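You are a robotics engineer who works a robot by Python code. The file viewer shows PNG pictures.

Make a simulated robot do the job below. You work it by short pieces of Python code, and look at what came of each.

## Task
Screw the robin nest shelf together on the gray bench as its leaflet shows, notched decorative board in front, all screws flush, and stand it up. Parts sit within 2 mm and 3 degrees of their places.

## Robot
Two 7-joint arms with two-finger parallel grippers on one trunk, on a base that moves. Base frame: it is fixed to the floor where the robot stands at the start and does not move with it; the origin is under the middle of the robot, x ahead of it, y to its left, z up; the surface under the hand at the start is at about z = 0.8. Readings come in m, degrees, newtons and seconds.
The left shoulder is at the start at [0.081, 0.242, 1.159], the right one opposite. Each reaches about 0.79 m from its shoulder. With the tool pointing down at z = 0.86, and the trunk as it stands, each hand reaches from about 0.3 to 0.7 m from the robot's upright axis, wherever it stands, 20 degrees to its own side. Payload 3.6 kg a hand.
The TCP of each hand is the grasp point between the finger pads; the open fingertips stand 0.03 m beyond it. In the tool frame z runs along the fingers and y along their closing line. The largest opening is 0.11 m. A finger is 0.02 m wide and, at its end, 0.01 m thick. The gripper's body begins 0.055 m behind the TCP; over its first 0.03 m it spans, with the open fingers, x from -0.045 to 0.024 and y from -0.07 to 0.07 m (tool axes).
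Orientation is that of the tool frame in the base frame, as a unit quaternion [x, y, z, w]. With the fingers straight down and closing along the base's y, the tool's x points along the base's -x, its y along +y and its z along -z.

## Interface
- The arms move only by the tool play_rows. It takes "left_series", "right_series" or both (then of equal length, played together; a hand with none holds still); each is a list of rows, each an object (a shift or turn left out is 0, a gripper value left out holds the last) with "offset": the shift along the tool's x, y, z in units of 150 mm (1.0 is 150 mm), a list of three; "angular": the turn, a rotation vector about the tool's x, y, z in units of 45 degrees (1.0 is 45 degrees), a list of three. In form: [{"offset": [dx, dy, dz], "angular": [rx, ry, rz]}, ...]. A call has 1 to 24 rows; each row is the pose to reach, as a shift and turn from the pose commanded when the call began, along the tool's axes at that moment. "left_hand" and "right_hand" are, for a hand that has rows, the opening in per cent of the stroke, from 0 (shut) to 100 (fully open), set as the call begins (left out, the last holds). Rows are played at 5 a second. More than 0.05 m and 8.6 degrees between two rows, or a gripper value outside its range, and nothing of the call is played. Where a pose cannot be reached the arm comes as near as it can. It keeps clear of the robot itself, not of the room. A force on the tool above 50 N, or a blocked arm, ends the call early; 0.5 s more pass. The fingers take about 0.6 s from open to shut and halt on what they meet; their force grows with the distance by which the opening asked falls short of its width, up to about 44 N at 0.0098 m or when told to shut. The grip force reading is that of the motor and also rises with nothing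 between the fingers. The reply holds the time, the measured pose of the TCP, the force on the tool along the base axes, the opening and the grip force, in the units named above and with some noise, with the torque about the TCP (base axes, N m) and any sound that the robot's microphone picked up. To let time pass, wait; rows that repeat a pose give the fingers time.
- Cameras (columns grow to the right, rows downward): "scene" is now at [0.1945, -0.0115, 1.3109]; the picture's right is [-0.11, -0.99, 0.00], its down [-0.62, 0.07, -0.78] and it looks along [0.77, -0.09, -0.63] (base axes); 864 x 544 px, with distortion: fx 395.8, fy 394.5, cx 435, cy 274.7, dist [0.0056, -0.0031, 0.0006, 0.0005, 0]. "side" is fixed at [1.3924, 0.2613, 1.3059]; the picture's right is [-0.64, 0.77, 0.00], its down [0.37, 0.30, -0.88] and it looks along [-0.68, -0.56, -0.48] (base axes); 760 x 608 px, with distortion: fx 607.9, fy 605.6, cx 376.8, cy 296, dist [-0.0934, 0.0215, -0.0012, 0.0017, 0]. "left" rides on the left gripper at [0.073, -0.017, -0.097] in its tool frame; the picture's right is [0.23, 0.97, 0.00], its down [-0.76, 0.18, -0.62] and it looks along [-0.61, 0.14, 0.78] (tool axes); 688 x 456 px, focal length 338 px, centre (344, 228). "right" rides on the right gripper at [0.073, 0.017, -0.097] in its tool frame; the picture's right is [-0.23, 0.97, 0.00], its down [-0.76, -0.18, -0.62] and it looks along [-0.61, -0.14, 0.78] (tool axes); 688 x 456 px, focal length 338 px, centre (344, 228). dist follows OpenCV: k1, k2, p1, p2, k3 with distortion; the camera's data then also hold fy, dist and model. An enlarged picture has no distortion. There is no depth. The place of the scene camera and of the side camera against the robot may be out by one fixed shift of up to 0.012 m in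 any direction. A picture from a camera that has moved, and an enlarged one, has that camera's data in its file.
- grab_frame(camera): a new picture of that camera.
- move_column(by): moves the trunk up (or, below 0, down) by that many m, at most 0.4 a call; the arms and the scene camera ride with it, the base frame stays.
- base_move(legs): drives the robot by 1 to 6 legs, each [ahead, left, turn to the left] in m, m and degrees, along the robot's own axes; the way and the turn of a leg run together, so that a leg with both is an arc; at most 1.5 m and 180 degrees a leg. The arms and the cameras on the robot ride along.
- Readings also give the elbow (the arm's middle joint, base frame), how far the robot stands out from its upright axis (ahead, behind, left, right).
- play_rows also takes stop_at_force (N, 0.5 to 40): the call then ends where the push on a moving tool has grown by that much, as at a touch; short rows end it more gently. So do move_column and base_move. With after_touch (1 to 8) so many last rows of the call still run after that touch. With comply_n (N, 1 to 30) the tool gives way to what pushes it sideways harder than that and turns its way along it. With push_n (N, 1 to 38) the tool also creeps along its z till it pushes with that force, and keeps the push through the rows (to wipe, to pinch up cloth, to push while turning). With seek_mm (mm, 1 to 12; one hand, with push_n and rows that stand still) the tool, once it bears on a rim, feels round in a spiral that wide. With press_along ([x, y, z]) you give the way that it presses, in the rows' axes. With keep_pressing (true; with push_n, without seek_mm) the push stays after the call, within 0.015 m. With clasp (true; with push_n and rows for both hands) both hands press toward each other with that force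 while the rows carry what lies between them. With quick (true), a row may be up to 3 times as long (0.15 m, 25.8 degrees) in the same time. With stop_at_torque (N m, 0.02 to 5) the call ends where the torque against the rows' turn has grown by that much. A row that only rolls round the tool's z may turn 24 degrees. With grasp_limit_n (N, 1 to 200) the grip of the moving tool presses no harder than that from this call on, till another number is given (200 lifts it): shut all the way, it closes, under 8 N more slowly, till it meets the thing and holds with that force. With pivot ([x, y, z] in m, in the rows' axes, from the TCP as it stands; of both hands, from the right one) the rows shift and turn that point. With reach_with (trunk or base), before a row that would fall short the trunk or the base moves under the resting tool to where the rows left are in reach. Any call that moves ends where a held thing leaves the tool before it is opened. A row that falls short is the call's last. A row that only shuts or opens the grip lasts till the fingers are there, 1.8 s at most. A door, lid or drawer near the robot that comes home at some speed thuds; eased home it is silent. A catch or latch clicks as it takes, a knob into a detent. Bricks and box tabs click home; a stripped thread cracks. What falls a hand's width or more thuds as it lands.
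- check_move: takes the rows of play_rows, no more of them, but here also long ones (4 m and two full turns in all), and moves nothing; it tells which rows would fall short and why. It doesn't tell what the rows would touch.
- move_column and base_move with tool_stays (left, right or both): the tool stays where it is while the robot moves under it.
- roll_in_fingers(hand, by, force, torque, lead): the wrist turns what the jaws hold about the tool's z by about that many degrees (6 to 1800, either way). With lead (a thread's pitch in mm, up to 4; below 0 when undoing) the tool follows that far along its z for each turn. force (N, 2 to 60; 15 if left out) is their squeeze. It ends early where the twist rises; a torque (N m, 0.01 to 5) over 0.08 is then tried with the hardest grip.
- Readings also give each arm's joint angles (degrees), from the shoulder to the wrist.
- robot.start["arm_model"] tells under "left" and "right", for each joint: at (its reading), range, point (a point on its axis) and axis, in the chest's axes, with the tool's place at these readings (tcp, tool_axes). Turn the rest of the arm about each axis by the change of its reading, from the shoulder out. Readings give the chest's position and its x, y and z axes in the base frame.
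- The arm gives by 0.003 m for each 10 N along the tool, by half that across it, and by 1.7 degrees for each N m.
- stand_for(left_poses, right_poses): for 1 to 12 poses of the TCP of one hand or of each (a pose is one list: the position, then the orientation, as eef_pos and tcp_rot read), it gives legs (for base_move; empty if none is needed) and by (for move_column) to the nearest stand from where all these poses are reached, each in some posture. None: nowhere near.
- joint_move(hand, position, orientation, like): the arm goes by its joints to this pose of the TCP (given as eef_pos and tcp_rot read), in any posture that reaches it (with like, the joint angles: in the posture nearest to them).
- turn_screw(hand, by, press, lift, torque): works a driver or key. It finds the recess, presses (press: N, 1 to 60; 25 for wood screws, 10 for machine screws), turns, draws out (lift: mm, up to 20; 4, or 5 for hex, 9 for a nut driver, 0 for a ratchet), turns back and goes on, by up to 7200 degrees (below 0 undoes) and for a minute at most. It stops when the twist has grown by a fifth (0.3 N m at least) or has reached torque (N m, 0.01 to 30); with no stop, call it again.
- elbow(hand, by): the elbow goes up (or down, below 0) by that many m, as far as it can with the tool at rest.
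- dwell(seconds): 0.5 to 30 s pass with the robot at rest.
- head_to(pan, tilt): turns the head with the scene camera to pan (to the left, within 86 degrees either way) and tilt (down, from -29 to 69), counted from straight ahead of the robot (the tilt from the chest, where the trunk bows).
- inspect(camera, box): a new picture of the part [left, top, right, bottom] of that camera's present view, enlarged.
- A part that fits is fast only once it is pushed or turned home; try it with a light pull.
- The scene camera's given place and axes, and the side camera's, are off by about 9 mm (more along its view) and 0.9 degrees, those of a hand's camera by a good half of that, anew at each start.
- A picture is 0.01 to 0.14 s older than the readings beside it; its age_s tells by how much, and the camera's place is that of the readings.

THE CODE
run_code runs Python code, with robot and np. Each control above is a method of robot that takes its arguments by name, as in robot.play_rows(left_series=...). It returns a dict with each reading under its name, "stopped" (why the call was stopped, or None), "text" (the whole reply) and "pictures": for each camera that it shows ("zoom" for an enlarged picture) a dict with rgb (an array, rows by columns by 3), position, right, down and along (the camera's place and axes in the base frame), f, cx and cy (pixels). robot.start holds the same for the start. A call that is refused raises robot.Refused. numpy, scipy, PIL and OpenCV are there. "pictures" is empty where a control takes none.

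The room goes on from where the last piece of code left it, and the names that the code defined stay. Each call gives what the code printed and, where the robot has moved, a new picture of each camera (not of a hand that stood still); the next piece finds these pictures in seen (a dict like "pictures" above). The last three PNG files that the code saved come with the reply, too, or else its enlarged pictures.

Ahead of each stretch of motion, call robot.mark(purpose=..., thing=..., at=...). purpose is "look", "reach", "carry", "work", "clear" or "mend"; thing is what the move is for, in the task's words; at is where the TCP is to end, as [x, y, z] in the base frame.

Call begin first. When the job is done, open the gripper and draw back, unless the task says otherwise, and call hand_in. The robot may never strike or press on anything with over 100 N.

Request:
begin()

```text
The code runs in /workdir/runs/start0.
time_s: 0.0
left_eef_pos: [0.5036, 0.1852, 1.0464]
left_tcp_rot: [0.0, 1.0, 0.0, 0.001]
left_wrist_force: [-0.5, -0.6, 0.1]
left_moment: [0.02, 0.0, -0.02]
left_finger_gap: 0.1102
left_finger_force: 0.1
left_joint angles: [106.8, 39.8, -85.3, 99.6, 138.6, -121.5, 102.3]
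left_elbow: [0.3357, 0.419, 1.1919]
right_eef_pos: [0.4343, -0.1945, 1.0428]
right_tcp_rot: [0.0, 1.0, 0.001, 0.0]
right_wrist_force: [-0.3, -0.2, 0.4]
right_moment: [0.02, 0.0, -0.01]
right_finger_gap: 0.1098
right_finger_force: 0.2
right_joint angles: [110.7, 48.0, -88.8, 117.3, -118.2, 116.5, -149.1]
right_elbow: [0.3103, -0.455, 1.2041]
trunk travel left (down, up): [-0.275, 0.488]
robot x, y, heading: [-0.0026, -0.0018, 0.2]
stands out: [0.558, 0.293, 0.485, 0.516]
chest position: [0.0619, 0.0015, 1.1615]
chest axes: [[0.9852, 0.0, -0.1714], [0.0, 1.0, 0.0], [0.1714, 0.0, 0.9852]]
head pan, tilt: [-6.3, 38.8]
at 0 s; pictures: scene, right, left, side
```

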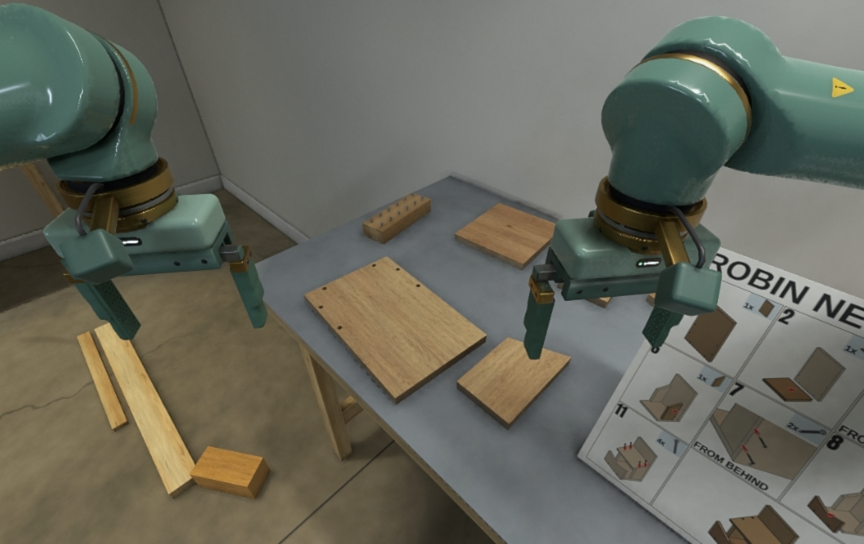

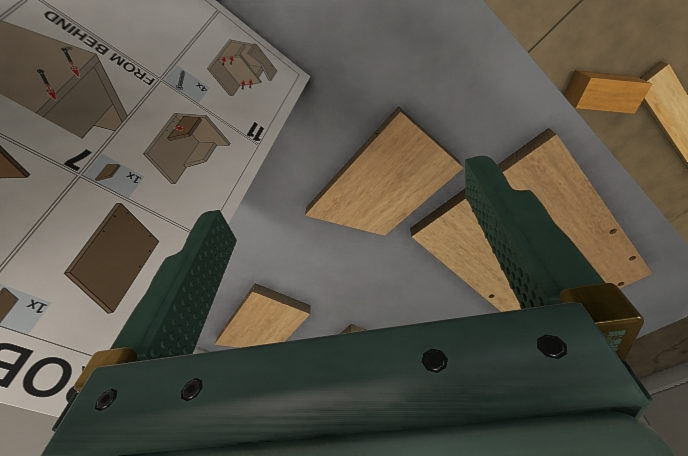

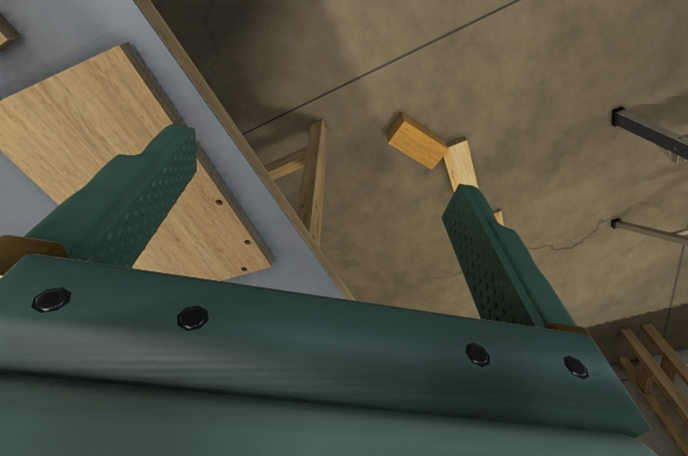

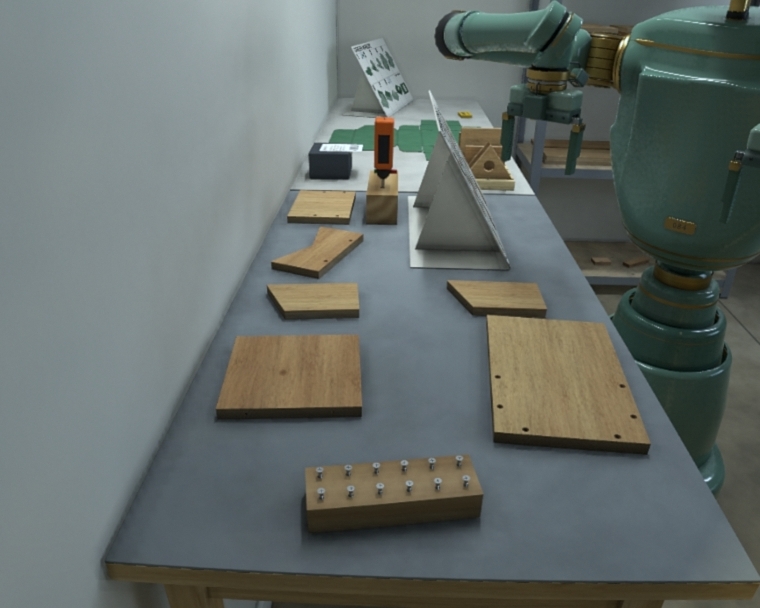

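```python
import json, time
print(robot.start.keys())
for k,v in robot.start.items():
    if k not in ('pictures','text'): print(k, v)
for c,p in robot.start['pictures'].items():
    print(c, {k:(v if k!='rgb' else v.shape) for k,v in p.items()})
print([m for m in dir(robot) if not m.startswith('_')])
r=robot.inspect(camera='scene', box=[570,240,864,544])
```

```text
dict_keys(['stopped', 'text', 'time_s', 'left_eef_pos', 'left_tcp_rot', 'left_wrist_force', 'left_moment', 'left_finger_gap', 'left_finger_force', 'left_joint angles', 'left_elbow', 'right_eef_pos', 'right_tcp_rot', 'right_wrist_force', 'right_moment', 'right_finger_gap', 'right_finger_force', 'right_joint angles', 'right_elbow', 'trunk travel left (down, up)', 'robot x, y, heading', 'stands out', 'chest position', 'chest axes', 'head pan, tilt', 'pictures', 'arm_model'])
stopped None
time_s 0.0
left_eef_pos [0.5036, 0.1852, 1.0464]
left_tcp_rot [0.0, 1.0, 0.0, 0.001]
left_wrist_force [-0.5, -0.6, 0.1]
left_moment [0.02, 0.0, -0.02]
left_finger_gap 0.1102
left_finger_force 0.1
left_joint angles [106.8, 39.8, -85.3, 99.6, 138.6, -121.5, 102.3]
left_elbow [0.3357, 0.419, 1.1919]
right_eef_pos [0.4343, -0.1945, 1.0428]
right_tcp_rot [0.0, 1.0, 0.001, 0.0]
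right_wrist_force [-0.3, -0.2, 0.4]
right_moment [0.02, 0.0, -0.01]
right_finger_gap 0.1098
right_finger_force 0.2
right_joint angles [110.7, 48.0, -88.8, 117.3, -118.2, 116.5, -149.1]
right_elbow [0.3103, -0.455, 1.2041]
trunk travel left (down, up) [-0.275, 0.488]
robot x, y, heading [-0.0026, -0.0018, 0.2]
stands out [0.558, 0.293, 0.485, 0.516]
chest position [0.0619, 0.0015, 1.1615]
chest axes [[0.9852, 0.0, -0.1714], [0.0, 1.0, 0.0], [0.1714, 0.0, 0.9852]]
head pan, tilt [-6.3, 38.8]
arm_model {'left': {'at': [106.76, 39.77, -85.25, 99.58, 138.57, -121.46, 102.32], 'range': [[-66.0, 170.0], [-23.0, 147.0], [-147.0, 147.0], [2.0, 144.0], [-164.0, 164.0], [-164.0, 164.0], [-172.0, 172.0]], 'point': [[0.0193, 0.1737, 0.0002], [0.0193, 0.2417, 0.0002], [0.0882, 0.3016, 0.021], [0.266, 0.419, 0.0771], [0.332, 0.3542, 0.1053], [0.4212, 0.1855, 0.149], [0.4307, 0.1854, 0.0948]], 'axis': [[0.0, -1.0, 0.0], [-0.2889, 0.0, 0.9574], [-0.7359, -0.6397, -0.2221], [0.3386, -0.0636, -0.9388], [-0.4557, 0.8618, -0.2228], [-0.9194, 0.184, 0.3475], [-0.1716, 0.0002, 0.9852]], 'slides': [False, False, False, False, False, False, False], 'tcp': [0.4538, 0.1854, -0.0382], 'tool_axes': [[-0.9852, -0.001, -0.1716], [-0.0009, 1.0, -0.0003], [0.1716, -0.0002, -0.9852]]}, 'right': {'at': [110.68, 47.96, -88.79, 117.29, -118.24, 116.53, -149.1], 'range': [[-66.0, 170.0], [-23.0, 147.0], [-147.0, 147.0], [2.0, 144.0], [-164.0, 164.0], [-164.0, 164.0], [-172.0, 172.0]], 'point': [[0.0193, -0.1737, 0.0002], [0.0193, -0.2417, 0.0002], [0.0779, -0.3112, 0.0223], [0.2347, -0.4539, 0.0823], [0.29, -0.378, 0.1053], [0.3533, -0.1948, 0.1332], [0.3627, -0.1948, 0.079]], 'axis': [[0.0, -1.0, 0.0], [0.3537, 0.0, -0.9354], [0.6264, -0.7427, 0.2368], [-0.3682, -0.0141, 0.9296], [0.3234, 0.9355, 0.1423], [-0.3524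, 0.743, -0.569], [0.1714, 0.0, -0.9852]], 'slides': [False, False, False, False, False, False, False], 'tcp': [0.3859, -0.1948, -0.054], 'tool_axes': [[-0.9852, 0.0, -0.1714], [0.0, 1.0, 0.0], [0.1714, 0.0, -0.9852]]}}
scene {'position': array([ 0.1945, -0.0115,  1.3109]), 'right': array([-1.098e-01, -9.940e-01,  1.000e-04]), 'down': array([-0.6233,  0.0688, -0.779 ]), 'along': array([ 0.7742, -0.0856, -0.6271]), 'f': 395.8, 'cx': 435.0, 'cy': 274.7, 'fy': 394.5, 'dist': array([ 0.0056, -0.0031,  0.0006,  0.0005,  0.    ]), 'model': 'radial', 'age_s': 0.017, 'rgb': (544, 864, 3)}
right {'position': array([ 0.3613, -0.1782,  1.1387]), 'right': array([2.264e-01, 9.740e-01, 5.000e-04]), 'down': array([ 0.7617, -0.1773,  0.6231]), 'along': array([ 0.6071, -0.1406, -0.7821]), 'f': 338.2, 'cx': 344.0, 'cy': 228.0, 'age_s': 0.043, 'rgb': (456, 688, 3)}
left {'position': array([0.4308, 0.1688, 1.143 ]), 'right': array([-2.283e-01,  9.736e-01, -6.000e-04]), 'down': array([0.7612, 0.1788, 0.6234]), 'along': array([ 0.6071,  0.1419, -0.7819]), 'f': 338.2, 'cx': 344.0, 'cy': 228.0, 'age_s': 0.017, 'rgb': (456, 688, 3)}
side {'position': array([1.3924, 0.2613, 1.3059]), 'right': array([-0.6388,  0.7694,  0.    ]), 'down': array([ 0.3656,  0.3036, -0.8799]), 'along': array([-0.677 , -0.562 , -0.4752]), 'f': 607.9, 'cx': 376.8, 'cy': 296.0, 'fy': 605.6, 'dist': array([-0.0934,  0.0215, -0.0012,  0.0017,  0.    ]), 'model': 'radial', 'age_s': 0.017, 'rgb': (608, 760, 3)}
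['Refused', 'start']
at 0 s; pictures: 002_zoom.png
```

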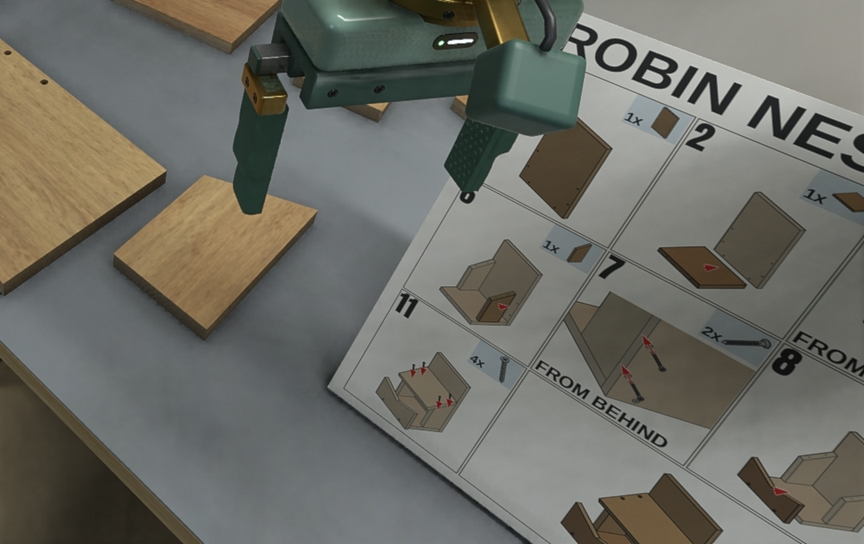

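```python
robot.mark(purpose="look", thing="leaflet", at=[0.4343,-0.1945,1.0428])
r=robot.head_to(pan=-55, tilt=40)
print(r['text'])
```

```text
time_s: 1.6
left_eef_pos: [0.5039, 0.1854, 1.0464]
left_tcp_rot: [0.0, 1.0, 0.0, 0.0]
left_wrist_force: [-0.4, 0.3, 0.3]
left_moment: [0.02, 0.01, -0.01]
left_finger_gap: 0.1102
left_finger_force: 0.2
left_joint angles: [106.8, 39.8, -85.3, 99.5, 138.6, -121.5, 102.2]
left_elbow: [0.3357, 0.419, 1.1919]
right_eef_pos: [0.4343, -0.1944, 1.0432]
right_tcp_rot: [0.0, 1.0, 0.001, -0.001]
right_wrist_force: [-0.2, -0.2, 0.4]
right_moment: [-0.01, 0.0, 0.0]
right_finger_gap: 0.1098
right_finger_force: 0.0
right_joint angles: [110.7, 47.9, -88.8, 117.3, -118.2, 116.6, -149.1]
right_elbow: [0.3103, -0.455, 1.2041]
trunk travel left (down, up): [-0.275, 0.488]
robot x, y, heading: [-0.0026, -0.0018, 0.2]
stands out: [0.559, 0.293, 0.485, 0.516]
chest position: [0.0619, 0.0015, 1.1615]
chest axes: [[0.9852, 0.0, -0.1714], [0.0, 1.0, 0.0], [0.1714, 0.0, 0.9852]]
head pan, tilt: [-54.9, 39.9]
at 2 s; pictures: scene, side
```

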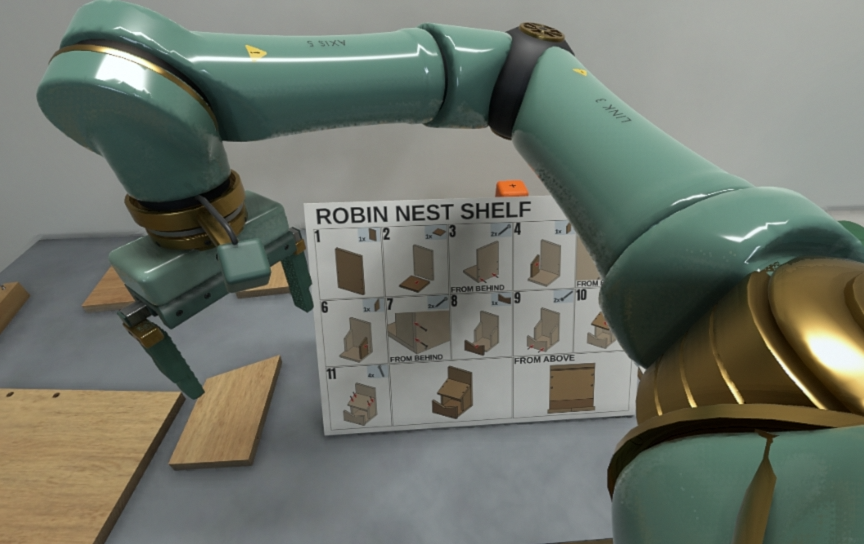

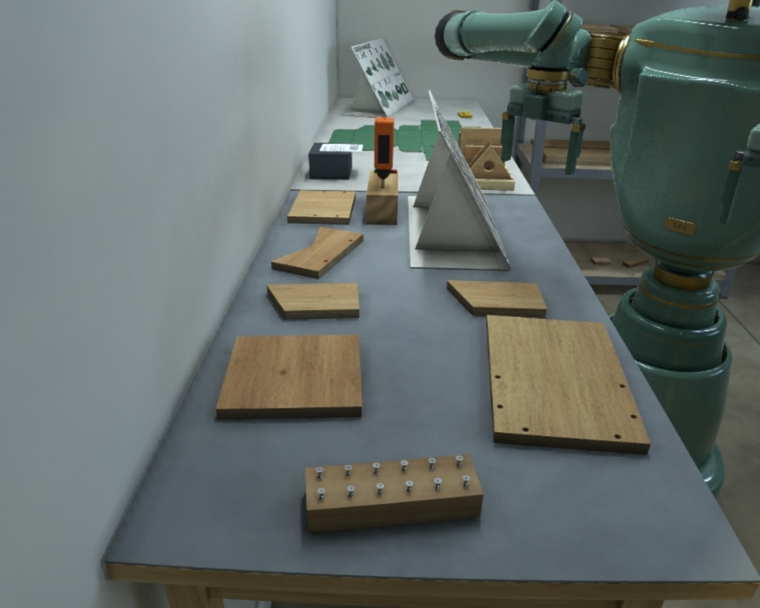

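```python
from PIL import Image
import cv2
def save(img,name): Image.fromarray(img).save(name)
def zoom(cam,box,name=None):
    r=robot.inspect(camera=cam,box=[int(b) for b in box]); p=r['pictures']['zoom']
    if name: save(p['rgb'],name)
    return p
z1=zoom('scene',[305,215,455,305],'a1.png')
z2=zoom('scene',[445,215,605,305],'a2.png')
z3=zoom('scene',[315,285,465,375],'a3.png')
print(z1['rgb'].shape,{k:v for k,v in z1.items() if k!='rgb'})
```

```text
(544, 864, 3) {'position': array([ 0.1498, -0.0852,  1.3089]), 'right': array([-8.185e-01, -5.745e-01,  5.000e-04]), 'down': array([-0.369 ,  0.5251, -0.7669]), 'along': array([ 0.4403, -0.6279, -0.6418]), 'f': 2279.1, 'cx': 748.6, 'cy': 356.9, 'age_s': 0.048}
at 2 s; pictures: a1.png, a2.png, a3.png
```

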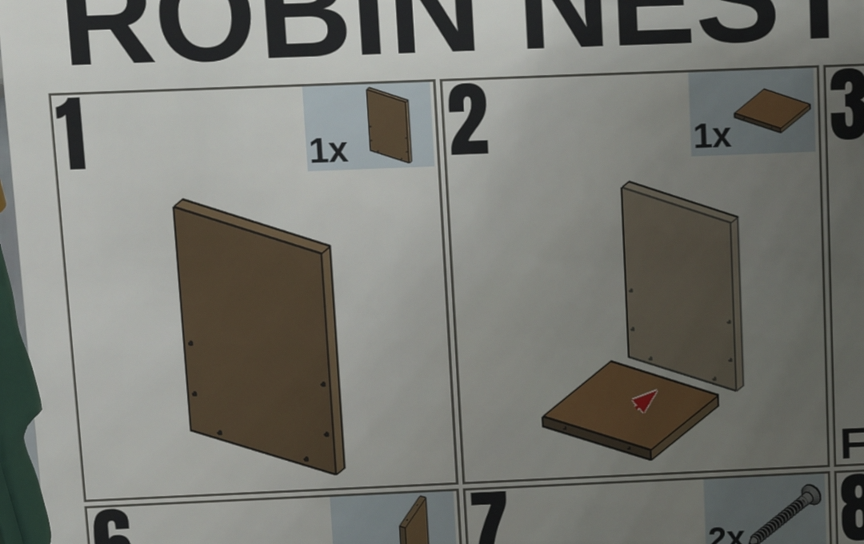

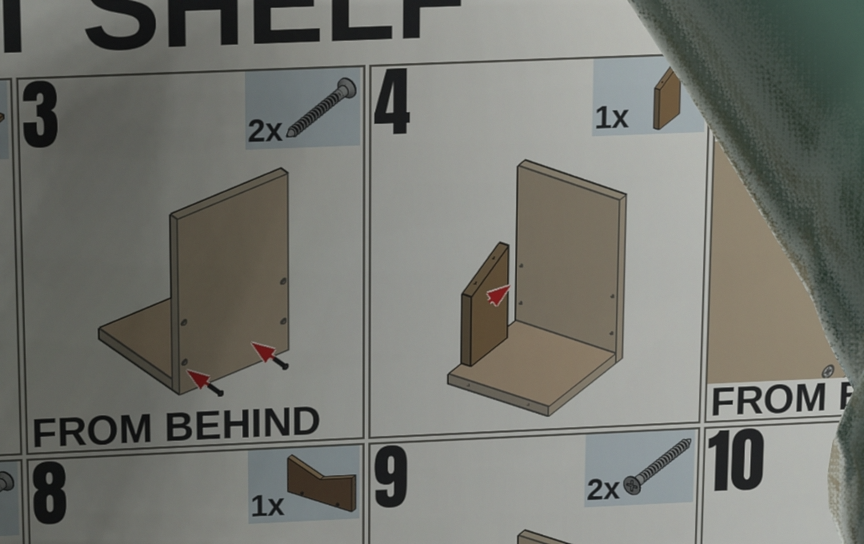

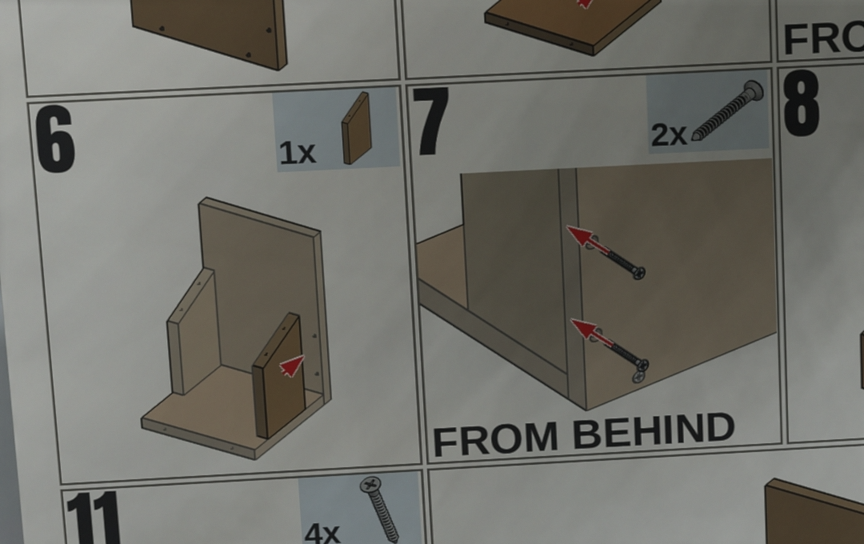

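```python
z1=zoom('scene',[445,280,625,370],'a1.png')
z2=zoom('scene',[320,350,490,440],'a2.png')
z3=zoom('scene',[490,340,640,430],'a3.png')
```

```text
at 2 s; pictures: a1.png, a2.png, a3.png
```

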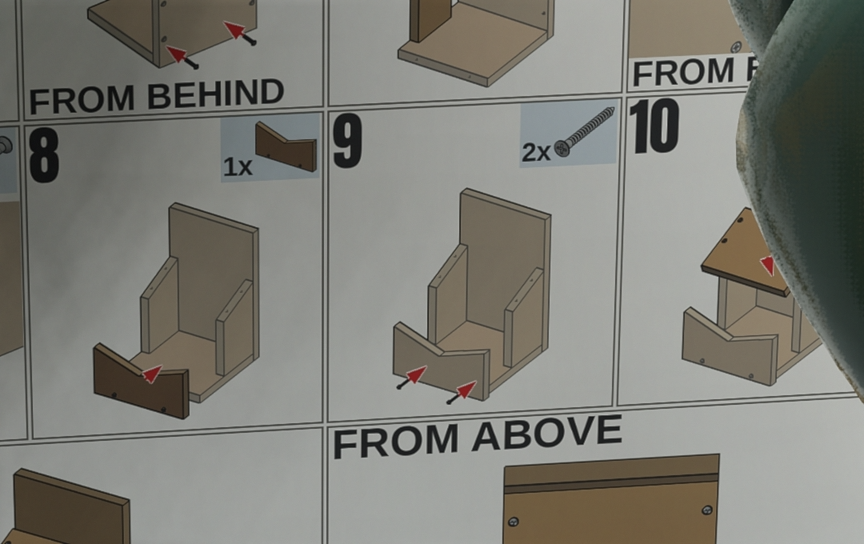

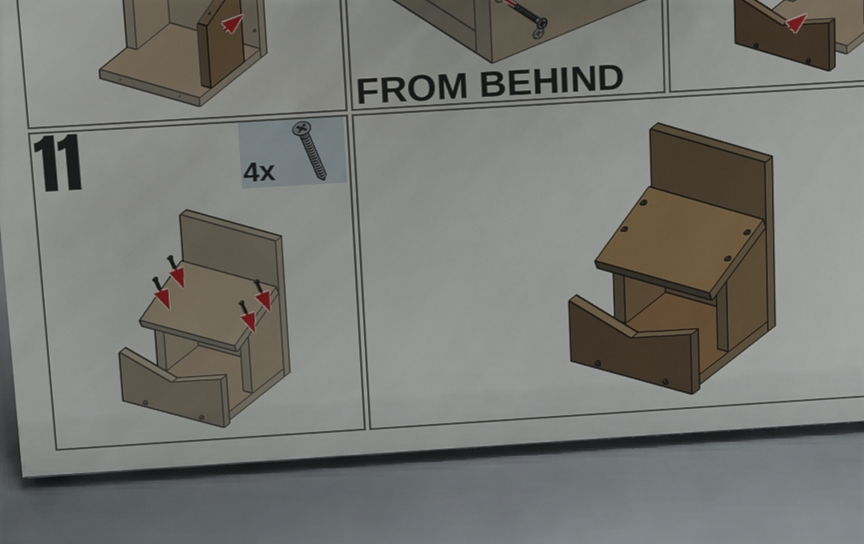

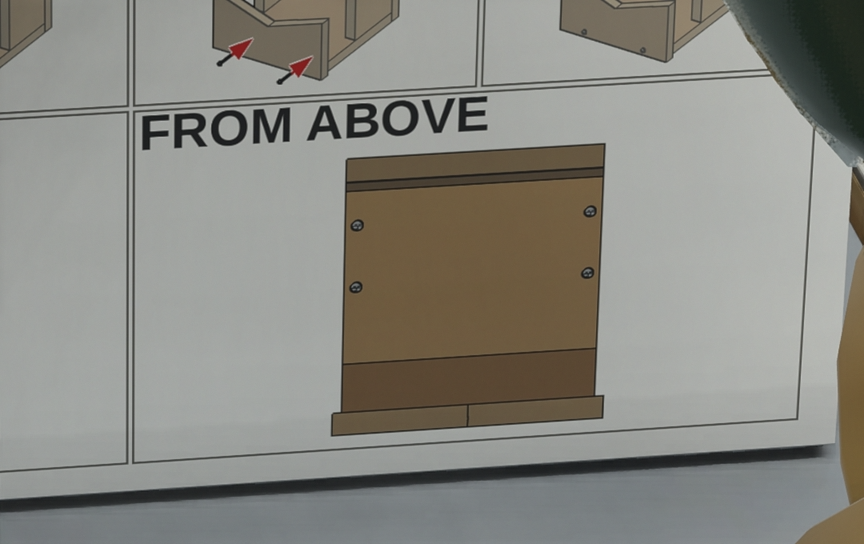

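```python
S0=robot.start['pictures']
z1=zoom('side',[260,100,440,290],'a1.png')
z2=zoom('side',[200,270,380,430],'a2.png')
z3=zoom('side',[430,260,670,460],'a3.png')
```

```text
at 2 s; pictures: a1.png, a2.png, a3.png
```

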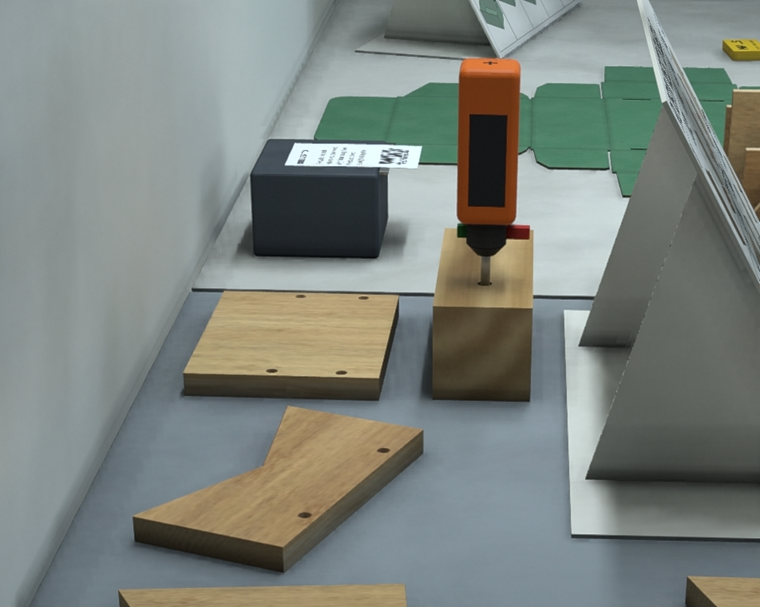

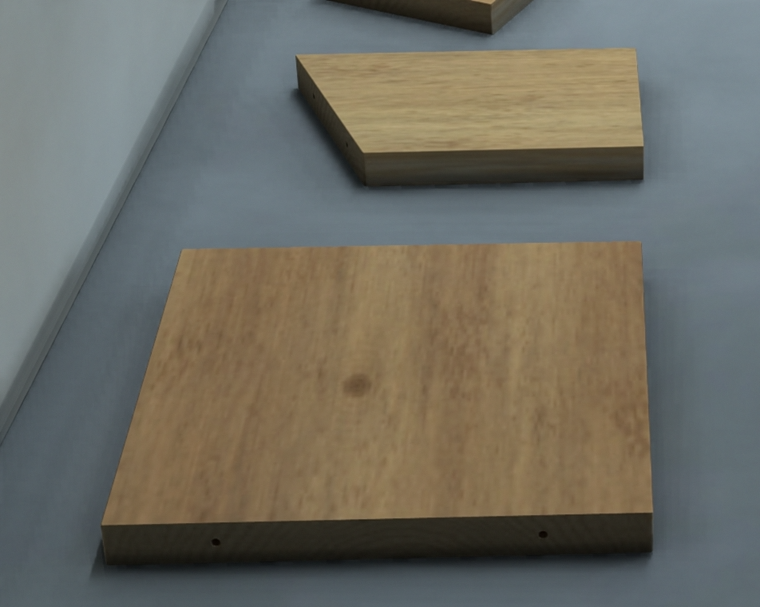

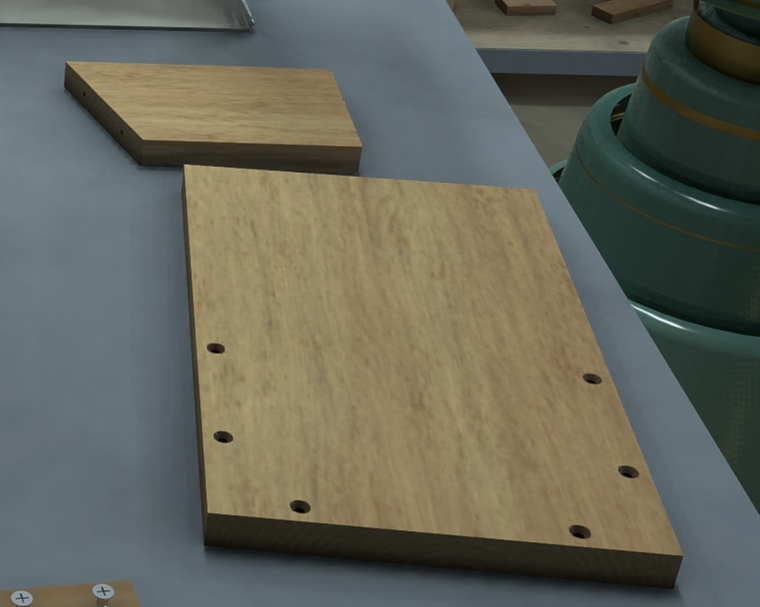

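```python
z1=zoom('side',[290,420,490,560],'a1.png')
z2=zoom('side',[330,110,450,230],'a2.png')
z3=zoom('side',[260,180,386,290],'a3.png')
```

```text
at 2 s; pictures: a1.png, a2.png, a3.png
```

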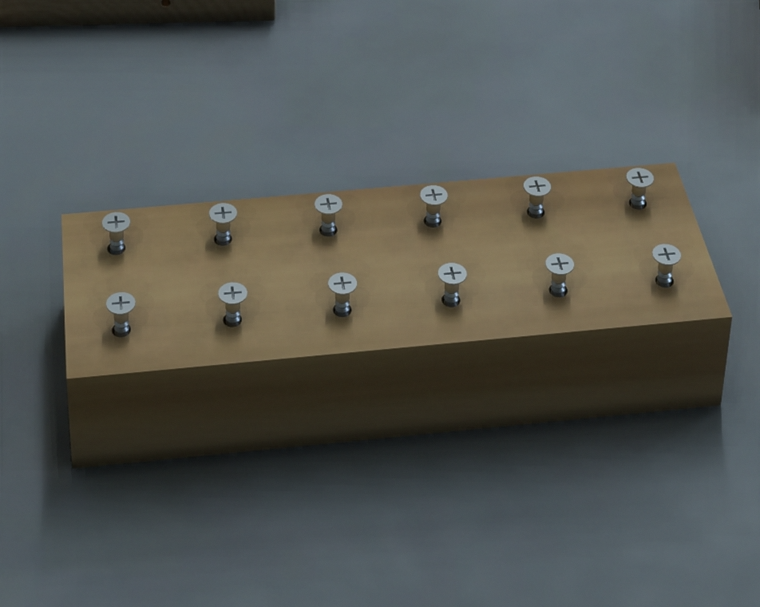

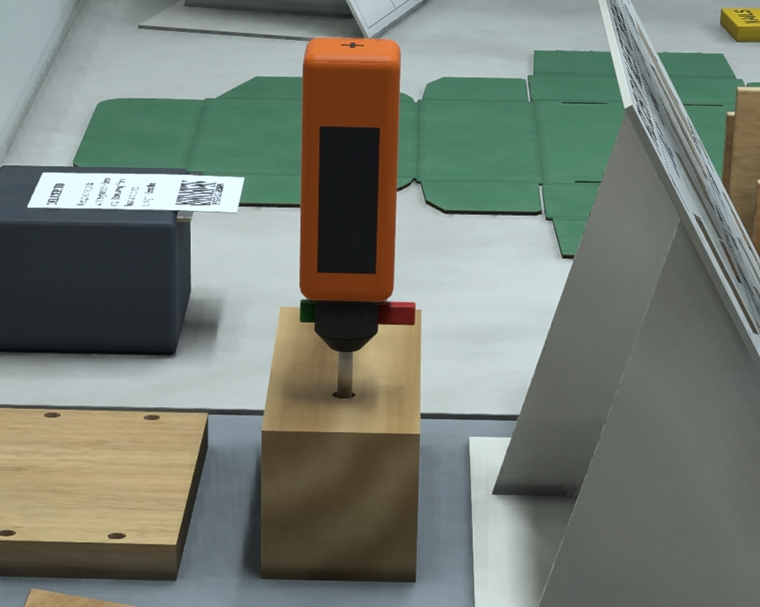

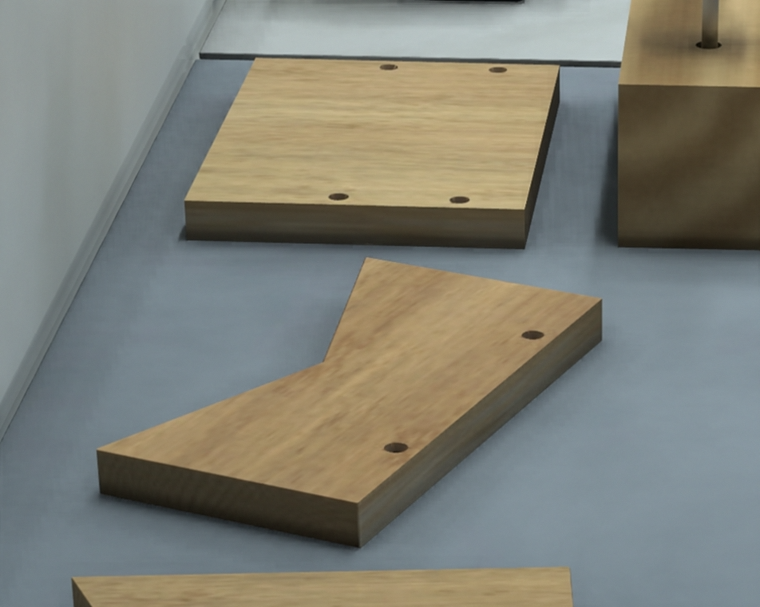

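```python
from scipy.spatial.transform import Rotation as Rot
from scipy.optimize import least_squares
np.set_printoptions(precision=4,suppress=True,linewidth=160)
def camR(p): return np.array([p['right'],p['down'],p['along']],float)
def ray(p,uv):
    uv=np.array(uv,float).reshape(-1,2)
    fy=p.get('fy',p['f'])
    if 'dist' in p and p['dist'] is not None:
        K=np.array([[p['f'],0,p['cx']],[0,fy,p['cy']],[0,0,1]])
        n=cv2.undistortPoints(uv.reshape(-1,1,2),K,np.array(p['dist'],float)).reshape(-1,2)
    else:
        n=np.c_[(uv[:,0]-p['cx'])/p['f'],(uv[:,1]-p['cy'])/fy]
    d=np.c_[n,np.ones(len(n))]@camR(p)
    return d/np.linalg.norm(d,axis=1)[:,None]
def onz(p,uv,z):
    d=ray(p,uv); t=(z-p['position'][2])/d[:,2]
    return p['position']+d*t[:,None]
def proj(p,X):
    X=np.array(X,float).reshape(-1,3)
    c=(X-p['position'])@camR(p).T
    x=c[:,0]/c[:,2]; y=c[:,1]/c[:,2]
    if 'dist' in p and p['dist'] is not None:
        k1,k2,p1,p2,k3=p['dist']; r2=x*x+y*y; s=1+k1*r2+k2*r2**2+k3*r2**3
        x,y=x*s+2*p1*x*y+p2*(r2+2*x*x), y*s+p1*(r2+2*y*y)+2*p2*x*y
    return np.c_[p['f']*x+p['cx'],p.get('fy',p['f'])*y+p['cy']]
def tri(obs):
    A=np.zeros((3,3));b=np.zeros(3)
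    for p,uv in obs:
        d=ray(p,uv)[0];M=np.eye(3)-np.outer(d,d);A+=M;b+=M@p['position']
    X=np.linalg.solve(A,b)
    return X,[np.linalg.norm(np.cross(X-p['position'],ray(p,uv)[0])) for p,uv in obs]
sc,sd=S0['scene'],S0['side']
for a,b in [((305,295),(649,444)),((386,256),(494,436)),((487,337),(487,316)),((396,396),(603,322)),((499,203),(218,410)),((455,235),(361,407)),((523,263),(360,335)),((451,175),(106,563))]:
    print(tri([(sc,a),(sd,b)]))
```

```text
(array([0.7727, 0.1685, 0.8153]), [np.float64(0.0015526552302583161), np.float64(0.001552655230258344)])
(array([0.8784, 0.0166, 0.8173]), [np.float64(0.0006012910610126307), np.float64(0.0006012910610126655)])
(array([ 0.6303, -0.1441,  0.8146]), [np.float64(0.0032207189400871293), np.float64(0.0032207189400871644)])
(array([0.5326, 0.0107, 0.816 ]), [np.float64(0.003218420032498062), np.float64(0.00321842003249806)])
(array([ 1.0639, -0.2696,  0.8248]), [np.float64(0.0009192617797099265), np.float64(0.0009192617797097769)])
(array([ 0.9397, -0.1399,  0.8194]), [np.float64(0.0005268344603236473), np.float64(0.0005268344603236003)])
(array([ 0.8122, -0.2568,  0.8224]), [np.float64(0.003950193897952107), np.float64(0.003950193897952439)])
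(array([ 1.2726, -0.1779,  0.8107]), [np.float64(2.474259925668803e-05), np.float64(2.474259925669601e-05)])
at 2 s; pictures: none, as the robot has not moved
```

```python
Z={}
Z['back']=zoom('side',[430,260,670,460]); Z['floor']=zoom('side',[200,270,380,430]); Z['far']=zoom('side',[260,180,386,290]); Z['blk']=zoom('side',[290,420,490,560]); Z['drv']=zoom('side',[330,110,450,230])
zt=0.818
def show(name,p,pts,z):
    X=onz(p,pts,z); print(name); print(X); print(' edges',np.linalg.norm(X-np.roll(X,-1,0),axis=1)); return X
Xb=show('back',Z['back'],[(184,165),(536,189),(683,555),(207,513)],zt)
show('backholes',Z['back'],[(215.5,348),(223,437),(300,507),(580,532),(628,471),(592,379)],zt)
show('sideA',Z['back'],[(66,62),(332,70),(362,146),(141,140)],zt)
show('sideB',Z['floor'],[(296,56),(636,48),(643,146),(365,153)],zt)
show('floor',Z['floor'],[(183,249),(641,241),(652,512),(103,526)],zt)
show('roof',Z['far'],[(255,58),(559,66),(527,209),(186,201)],zt)
show('roofholes',Z['far'],[(388,67),(498,70),(459,200),(338,197)],zt)
show('front',Z['far'],[(366,258),(602,299),(359,503),(98,450),(325,361)],zt)
show('frontholes',Z['far'],[(532,335),(396,447)],zt)
show('bench',sd,[(106,563),(759,584),(536,196),(291,191)],0.8)
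show('leaflet base',sd,[(410,267),(510,269),(408,197)],0.8)
show('drvblock',Z['drv'],[(262,578),(416,581)],0.8)
show('screwblock',Z['blk'],[(72,465),(721,404)],0.8)
```

```text
back
[[ 0.6348 -0.1384  0.818 ]
 [ 0.5378  0.0179  0.818 ]
 [ 0.7747  0.1688  0.818 ]
 [ 0.8725  0.0128  0.818 ]]
 edges [0.184  0.2809 0.1841 0.2817]
backholes
[[ 0.7712 -0.0411  0.818 ]
 [ 0.8257 -0.0063  0.818 ]
 [ 0.8452  0.04    0.818 ]
 [ 0.7874  0.1329  0.818 ]
 [ 0.7375  0.1347  0.818 ]
 [ 0.6841  0.1004  0.818 ]]
 edges [0.0647 0.0503 0.1094 0.0499 0.0635 0.1662]
sideA
[[ 0.5728 -0.2566  0.818 ]
 [ 0.4802 -0.1285  0.818 ]
 [ 0.5539 -0.0736  0.818 ]
 [ 0.626  -0.171   0.818 ]]
 edges [0.1581 0.092  0.1212 0.1008]
sideB
[[ 0.7892 -0.4909  0.818 ]
 [ 0.6811 -0.3736  0.818 ]
 [ 0.7496 -0.3094  0.818 ]
 [ 0.8312 -0.398   0.818 ]]
 edges [0.1595 0.0939 0.1205 0.1019]
floor
[[ 0.9314 -0.3967  0.818 ]
 [ 0.8089 -0.2586  0.818 ]
 [ 0.9366 -0.1419  0.818 ]
 [ 1.0599 -0.2788  0.818 ]]
 edges [0.1846 0.173  0.1843 0.1743]
roof
[[ 0.3891 -0.8223  0.818 ]
 [ 0.3087 -0.7076  0.818 ]
 [ 0.4522 -0.5981  0.818 ]
 [ 0.5347 -0.7117  0.818 ]]
 edges [0.1401 0.1805 0.1404 0.1828]
roofholes
[[ 0.3594 -0.7665  0.818 ]
 [ 0.3306 -0.7252  0.818 ]
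 [ 0.4624 -0.6264  0.818 ]
 [ 0.4916 -0.6671  0.818 ]]
 edges [0.0504 0.1647 0.0501 0.1654]
front
[[ 0.5323 -0.6111  0.818 ]
 [ 0.5047 -0.5123  0.818 ]
 [ 0.6912 -0.4589  0.818 ]
 [ 0.719  -0.5578  0.818 ]
 [ 0.6143 -0.5518  0.818 ]]
 edges [0.1026 0.1939 0.1027 0.1049 0.1012]
frontholes
[[ 0.5478 -0.5096  0.818 ]
 [ 0.6513 -0.4801  0.818 ]]
 edges [0.1076 0.1076]
bench
[[ 1.27   -0.1874  0.8   ]
 [ 0.8873  0.3169  0.8   ]
 [-0.0016 -0.3687  0.8   ]
 [ 0.371  -0.8764  0.8   ]]
 edges [0.633  1.1225 0.6297 1.1326]
leaflet base
[[ 0.5403 -0.3631  0.8   ]
 [ 0.4247 -0.2104  0.8   ]
 [ 0.2163 -0.613   0.8   ]]
 edges [0.1916 0.4534 0.4092]
drvblock
[[ 0.4248 -0.5726  0.8   ]
 [ 0.3833 -0.5169  0.8   ]]
 edges [0.0695 0.0695]
screwblock
[[ 1.111  -0.0635  0.8   ]
 [ 0.9806  0.0612  0.8   ]]
 edges [0.1804 0.1804]
at 2 s; pictures: 019_zoom.png, 020_zoom.png, 021_zoom.png
```

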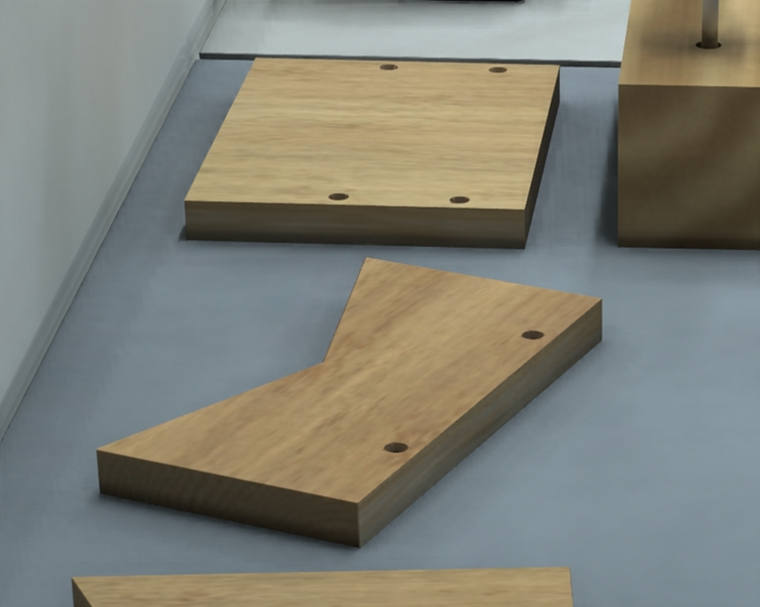

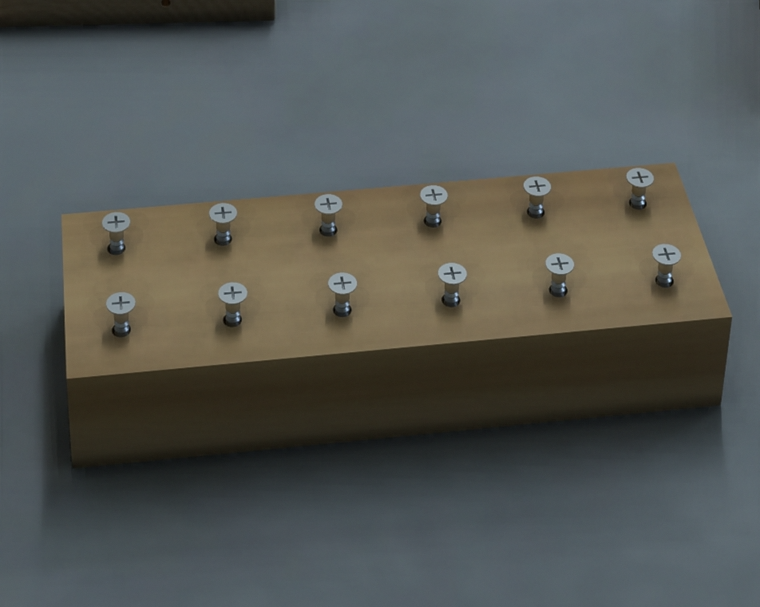

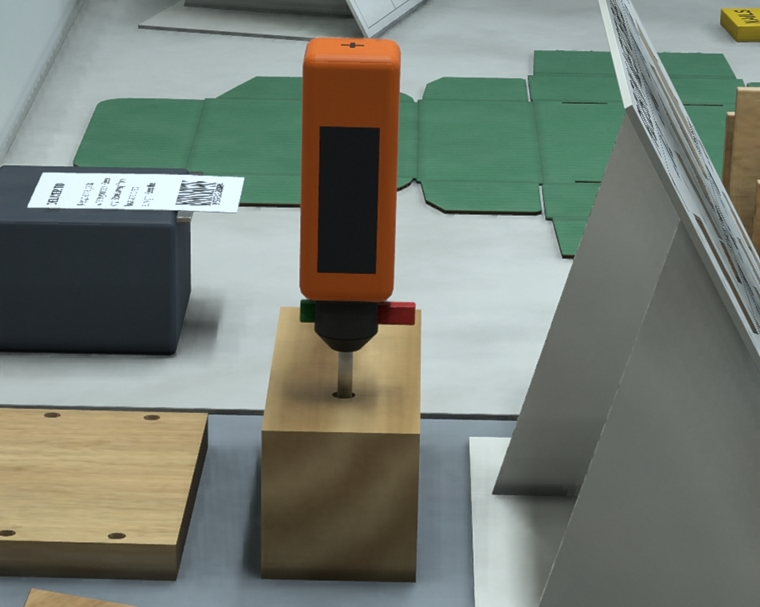

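```python
zoom('side',[500,200,760,520],'a1.png')
zoom('side',[60,480,420,608],'a2.png')
im=cv2.resize(S0['scene']['rgb'][150:544,0:560],None,fx=2,fy=2,interpolation=cv2.INTER_CUBIC); save(im,'a3.png')
TH=np.radians(-52.4)
RB=Rot.from_euler('z',TH).as_matrix()   # bench -> world
def W(p): return np.array(p,float)@RB.T
def B(p): return np.array(p,float)@RB
def frameR(z,y):
    z=np.array(z,float);z/=np.linalg.norm(z);y=np.array(y,float);y-=z*(y@z);y/=np.linalg.norm(y);return np.c_[np.cross(y,z),y,z]
def pose7(pB,RBench): return list(map(float,W(pB)))+list(map(float,Rot.from_matrix(RB@RBench).as_quat()))
Rd=frameR([0,0,-1],[0,1,0])
for nm,kw in [('drvL',dict(left_poses=[pose7([0.68,-0.09,1.0],Rd),pose7([0.68,-0.09,1.2],Rd)])),('roofR',dict(right_poses=[pose7([0.82,-0.2,0.835],Rd)])),('floorR',dict(right_poses=[pose7([0.89,0.58,0.835],Rd)]))]:
    try:
        r=robot.stand_for(**kw); print(nm,r)
    except robot.Refused as e: print(nm,e)
```

```text
drvL {'stopped': None, 'text': 'legs: [[-0.075, -0.15, 0.0], [0.0, 0.0, -90.0]]\nby: 0.0', 'legs': [[-0.075, -0.15, 0.0], [0.0, 0.0, -90.0]], 'by': 0.0, 'pictures': {}}
roofR {'stopped': None, 'text': 'legs: [[0.075, -0.075, 0.0]]\nby: -0.1', 'legs': [[0.075, -0.075, 0.0]], 'by': -0.1, 'pictures': {}}
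floorR {'stopped': None, 'text': 'legs: [[0.45, 0.15, 0.0], [0.0, 0.0, 30.0]]\nby: 0.0', 'legs': [[0.45, 0.15, 0.0], [0.0, 0.0, 30.0]], 'by': 0.0, 'pictures': {}}
at 2 s; pictures: scene, side, a1.png, a2.png, a3.png
```

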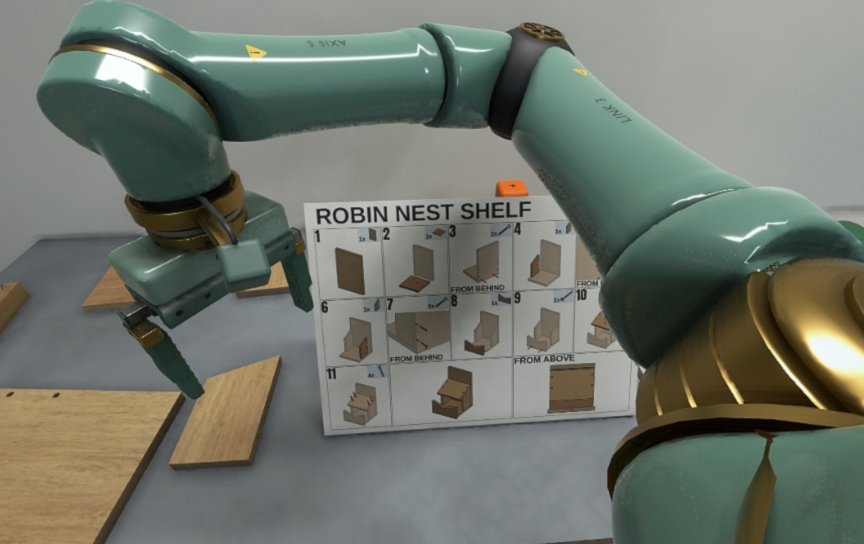

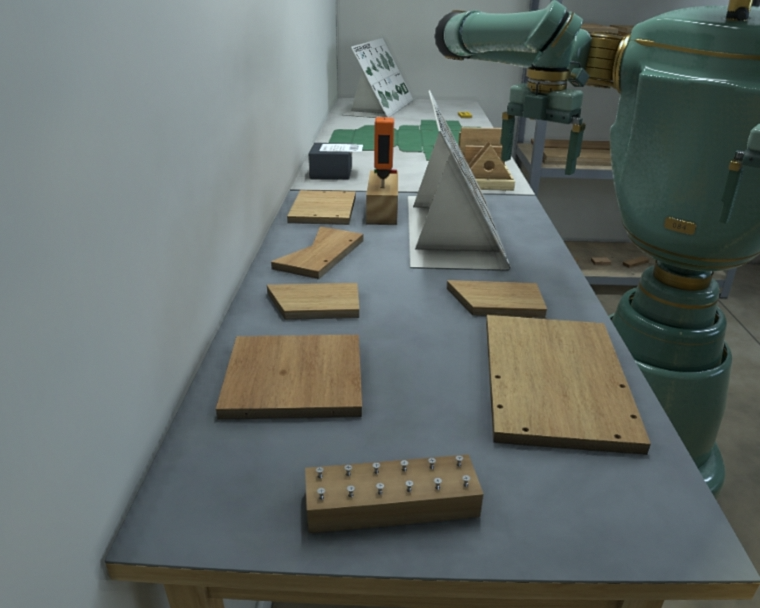

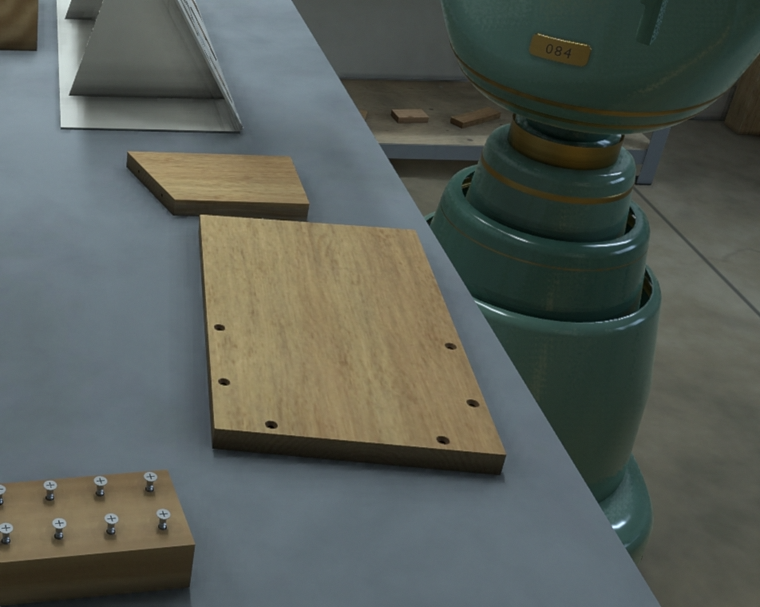

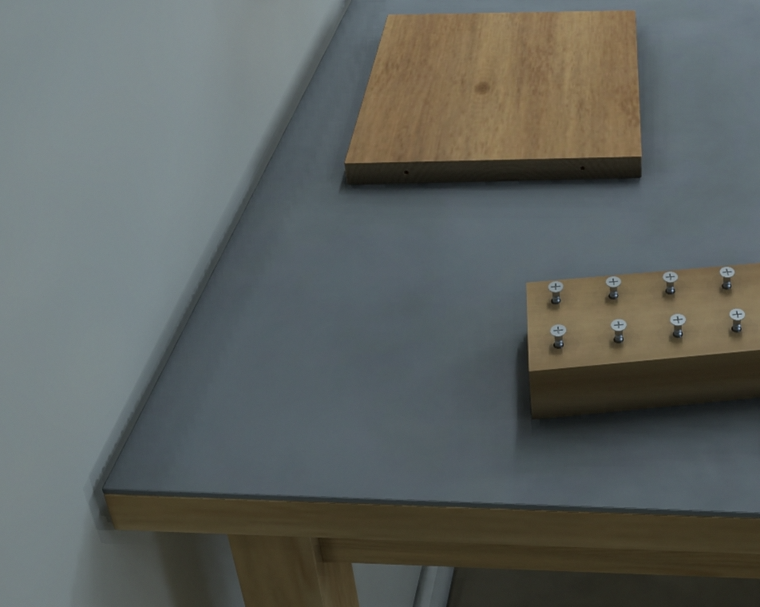

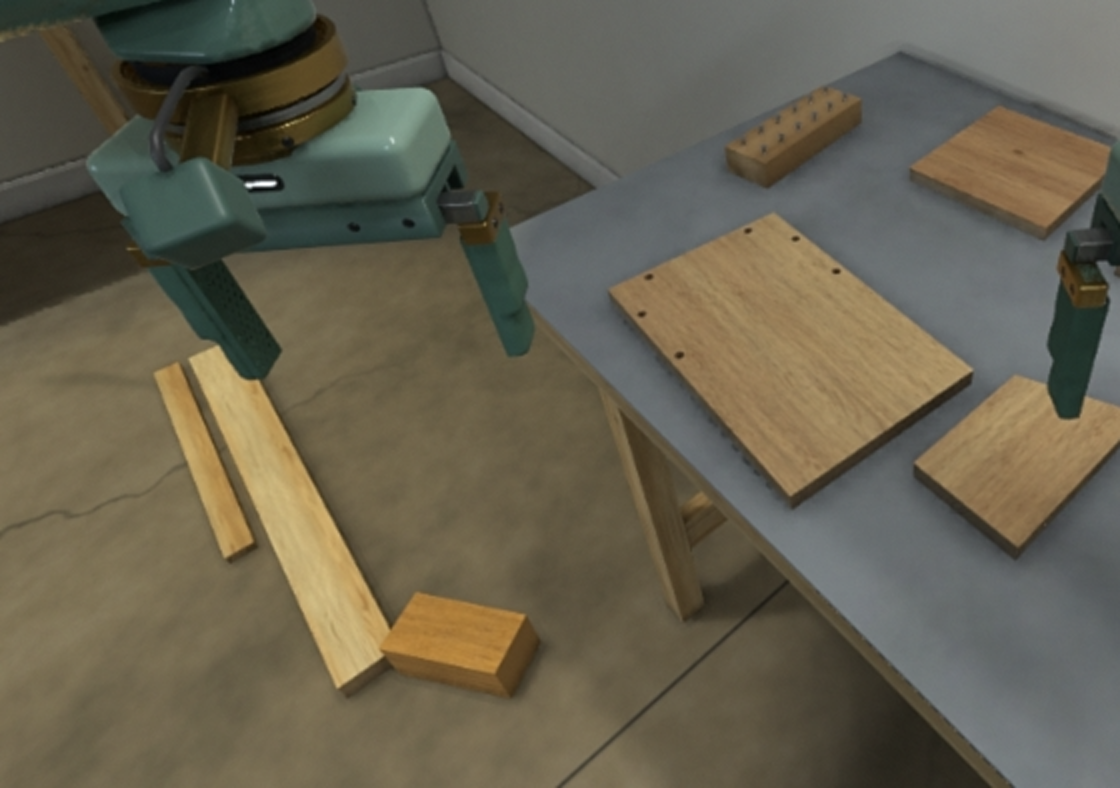

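```python
def f3(pts): return [(x/2,y/2+150) for x,y in pts]
print('block',B(onz(sc,f3([(385,668),(510,696),(540,648)]),0)))
print('plank',B(onz(sc,f3([(345,696),(388,670),(190,362),(228,560),(157,372)]),0)))
print('leg',B(onz(sc,f3([(683,620),(703,610)]),0)))
print('bench corners',B(onz(sc,[(451,175),(262,300),(504,543)],0.8)), B(onz(sd,[(106,563),(759,584),(536,196),(291,191)],0.8)))
print('foot',B(onz(sd,[(725,475),(715,497)],0.03)), B(onz(sd,[(725,475),(715,497)],0.15)))
s1=seen['scene']
for nm,a,b in [('leaf TL',(304,203),(429,91)),('leaf BL',(325,435),(509,268)),('drv top',(512,186),(385,119))]:
    X,e=tri([(s1,a),(sd,b)]);print(nm,B(X),e)
print('side cam',B(sd['position']),B(sd['along']))
print(robot.check_move(right_series=[{'offset':[0,0,1.0]},{'offset':[-3,0,1.0]}]))
```

```text
block [[-0.0368  1.0885  0.    ]
 [ 0.088   0.9101  0.    ]
 [ 0.155   0.9469  0.    ]]
plank [[-0.096   1.0876  0.    ]
 [-0.0344  1.082   0.    ]
 [-0.1204  2.0871  0.    ]
 [-0.1727  1.4756  0.    ]
 [-0.1793  2.1023  0.    ]]
leg [[0.3475 0.8248 0.    ]
 [0.3813 0.8158 0.    ]]
bench corners [[0.9344 0.9159 0.8   ]
 [0.2769 0.7774 0.8   ]
 [0.2917 0.2066 0.8   ]] [[ 0.9233  0.8919  0.8   ]
 [ 0.2904  0.8964  0.8   ]
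 [ 0.2912 -0.2262  0.8   ]
 [ 0.9207 -0.2407  0.8   ]]
foot [[-0.3266 -0.0298  0.03  ]
 [-0.2587  0.056   0.03  ]] [[-0.2354  0.0918  0.15  ]
 [-0.174   0.1695  0.15  ]]
leaf TL [0.5788 0.194  1.1042] [np.float64(0.02697871779079117), np.float64(0.02697871779079112)]
leaf BL [0.4305 0.2031 0.8018] [np.float64(0.0039040735708606366), np.float64(0.003904073570860562)]
drv top [ 0.6769 -0.0676  1.0308] [np.float64(0.007641289691277411), np.float64(0.0076412896912774995)]
side cam [0.6425 1.2626 1.3059] [ 0.0322 -0.8793 -0.4752]
{'stopped': None, 'text': 'right hand would fall short: row 2 (row 2: joint 7 at its end (1 is at the shoulder); short by 0.247 m and 0.0 degrees; no clear posture reaches the last pose from here; it does with the base 0.2 m ahead and 0.0 to the left and the trunk moved by -0.15; with reach_with the robot looks for a place from which the rows are in reach)', 'right hand would fall short': 'row 2 (row 2: joint 7 at its end (1 is at the shoulder); short by 0.247 m and 0.0 degrees; no clear posture reaches the last pose from here; it does with the base 0.2 m ahead and 0.0 to the left and the trunk moved by -0.15; with reach_with the robot looks for a place from which the rows are in reach)', 'pictures': {}}
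at 2 s; pictures: scene, side
```

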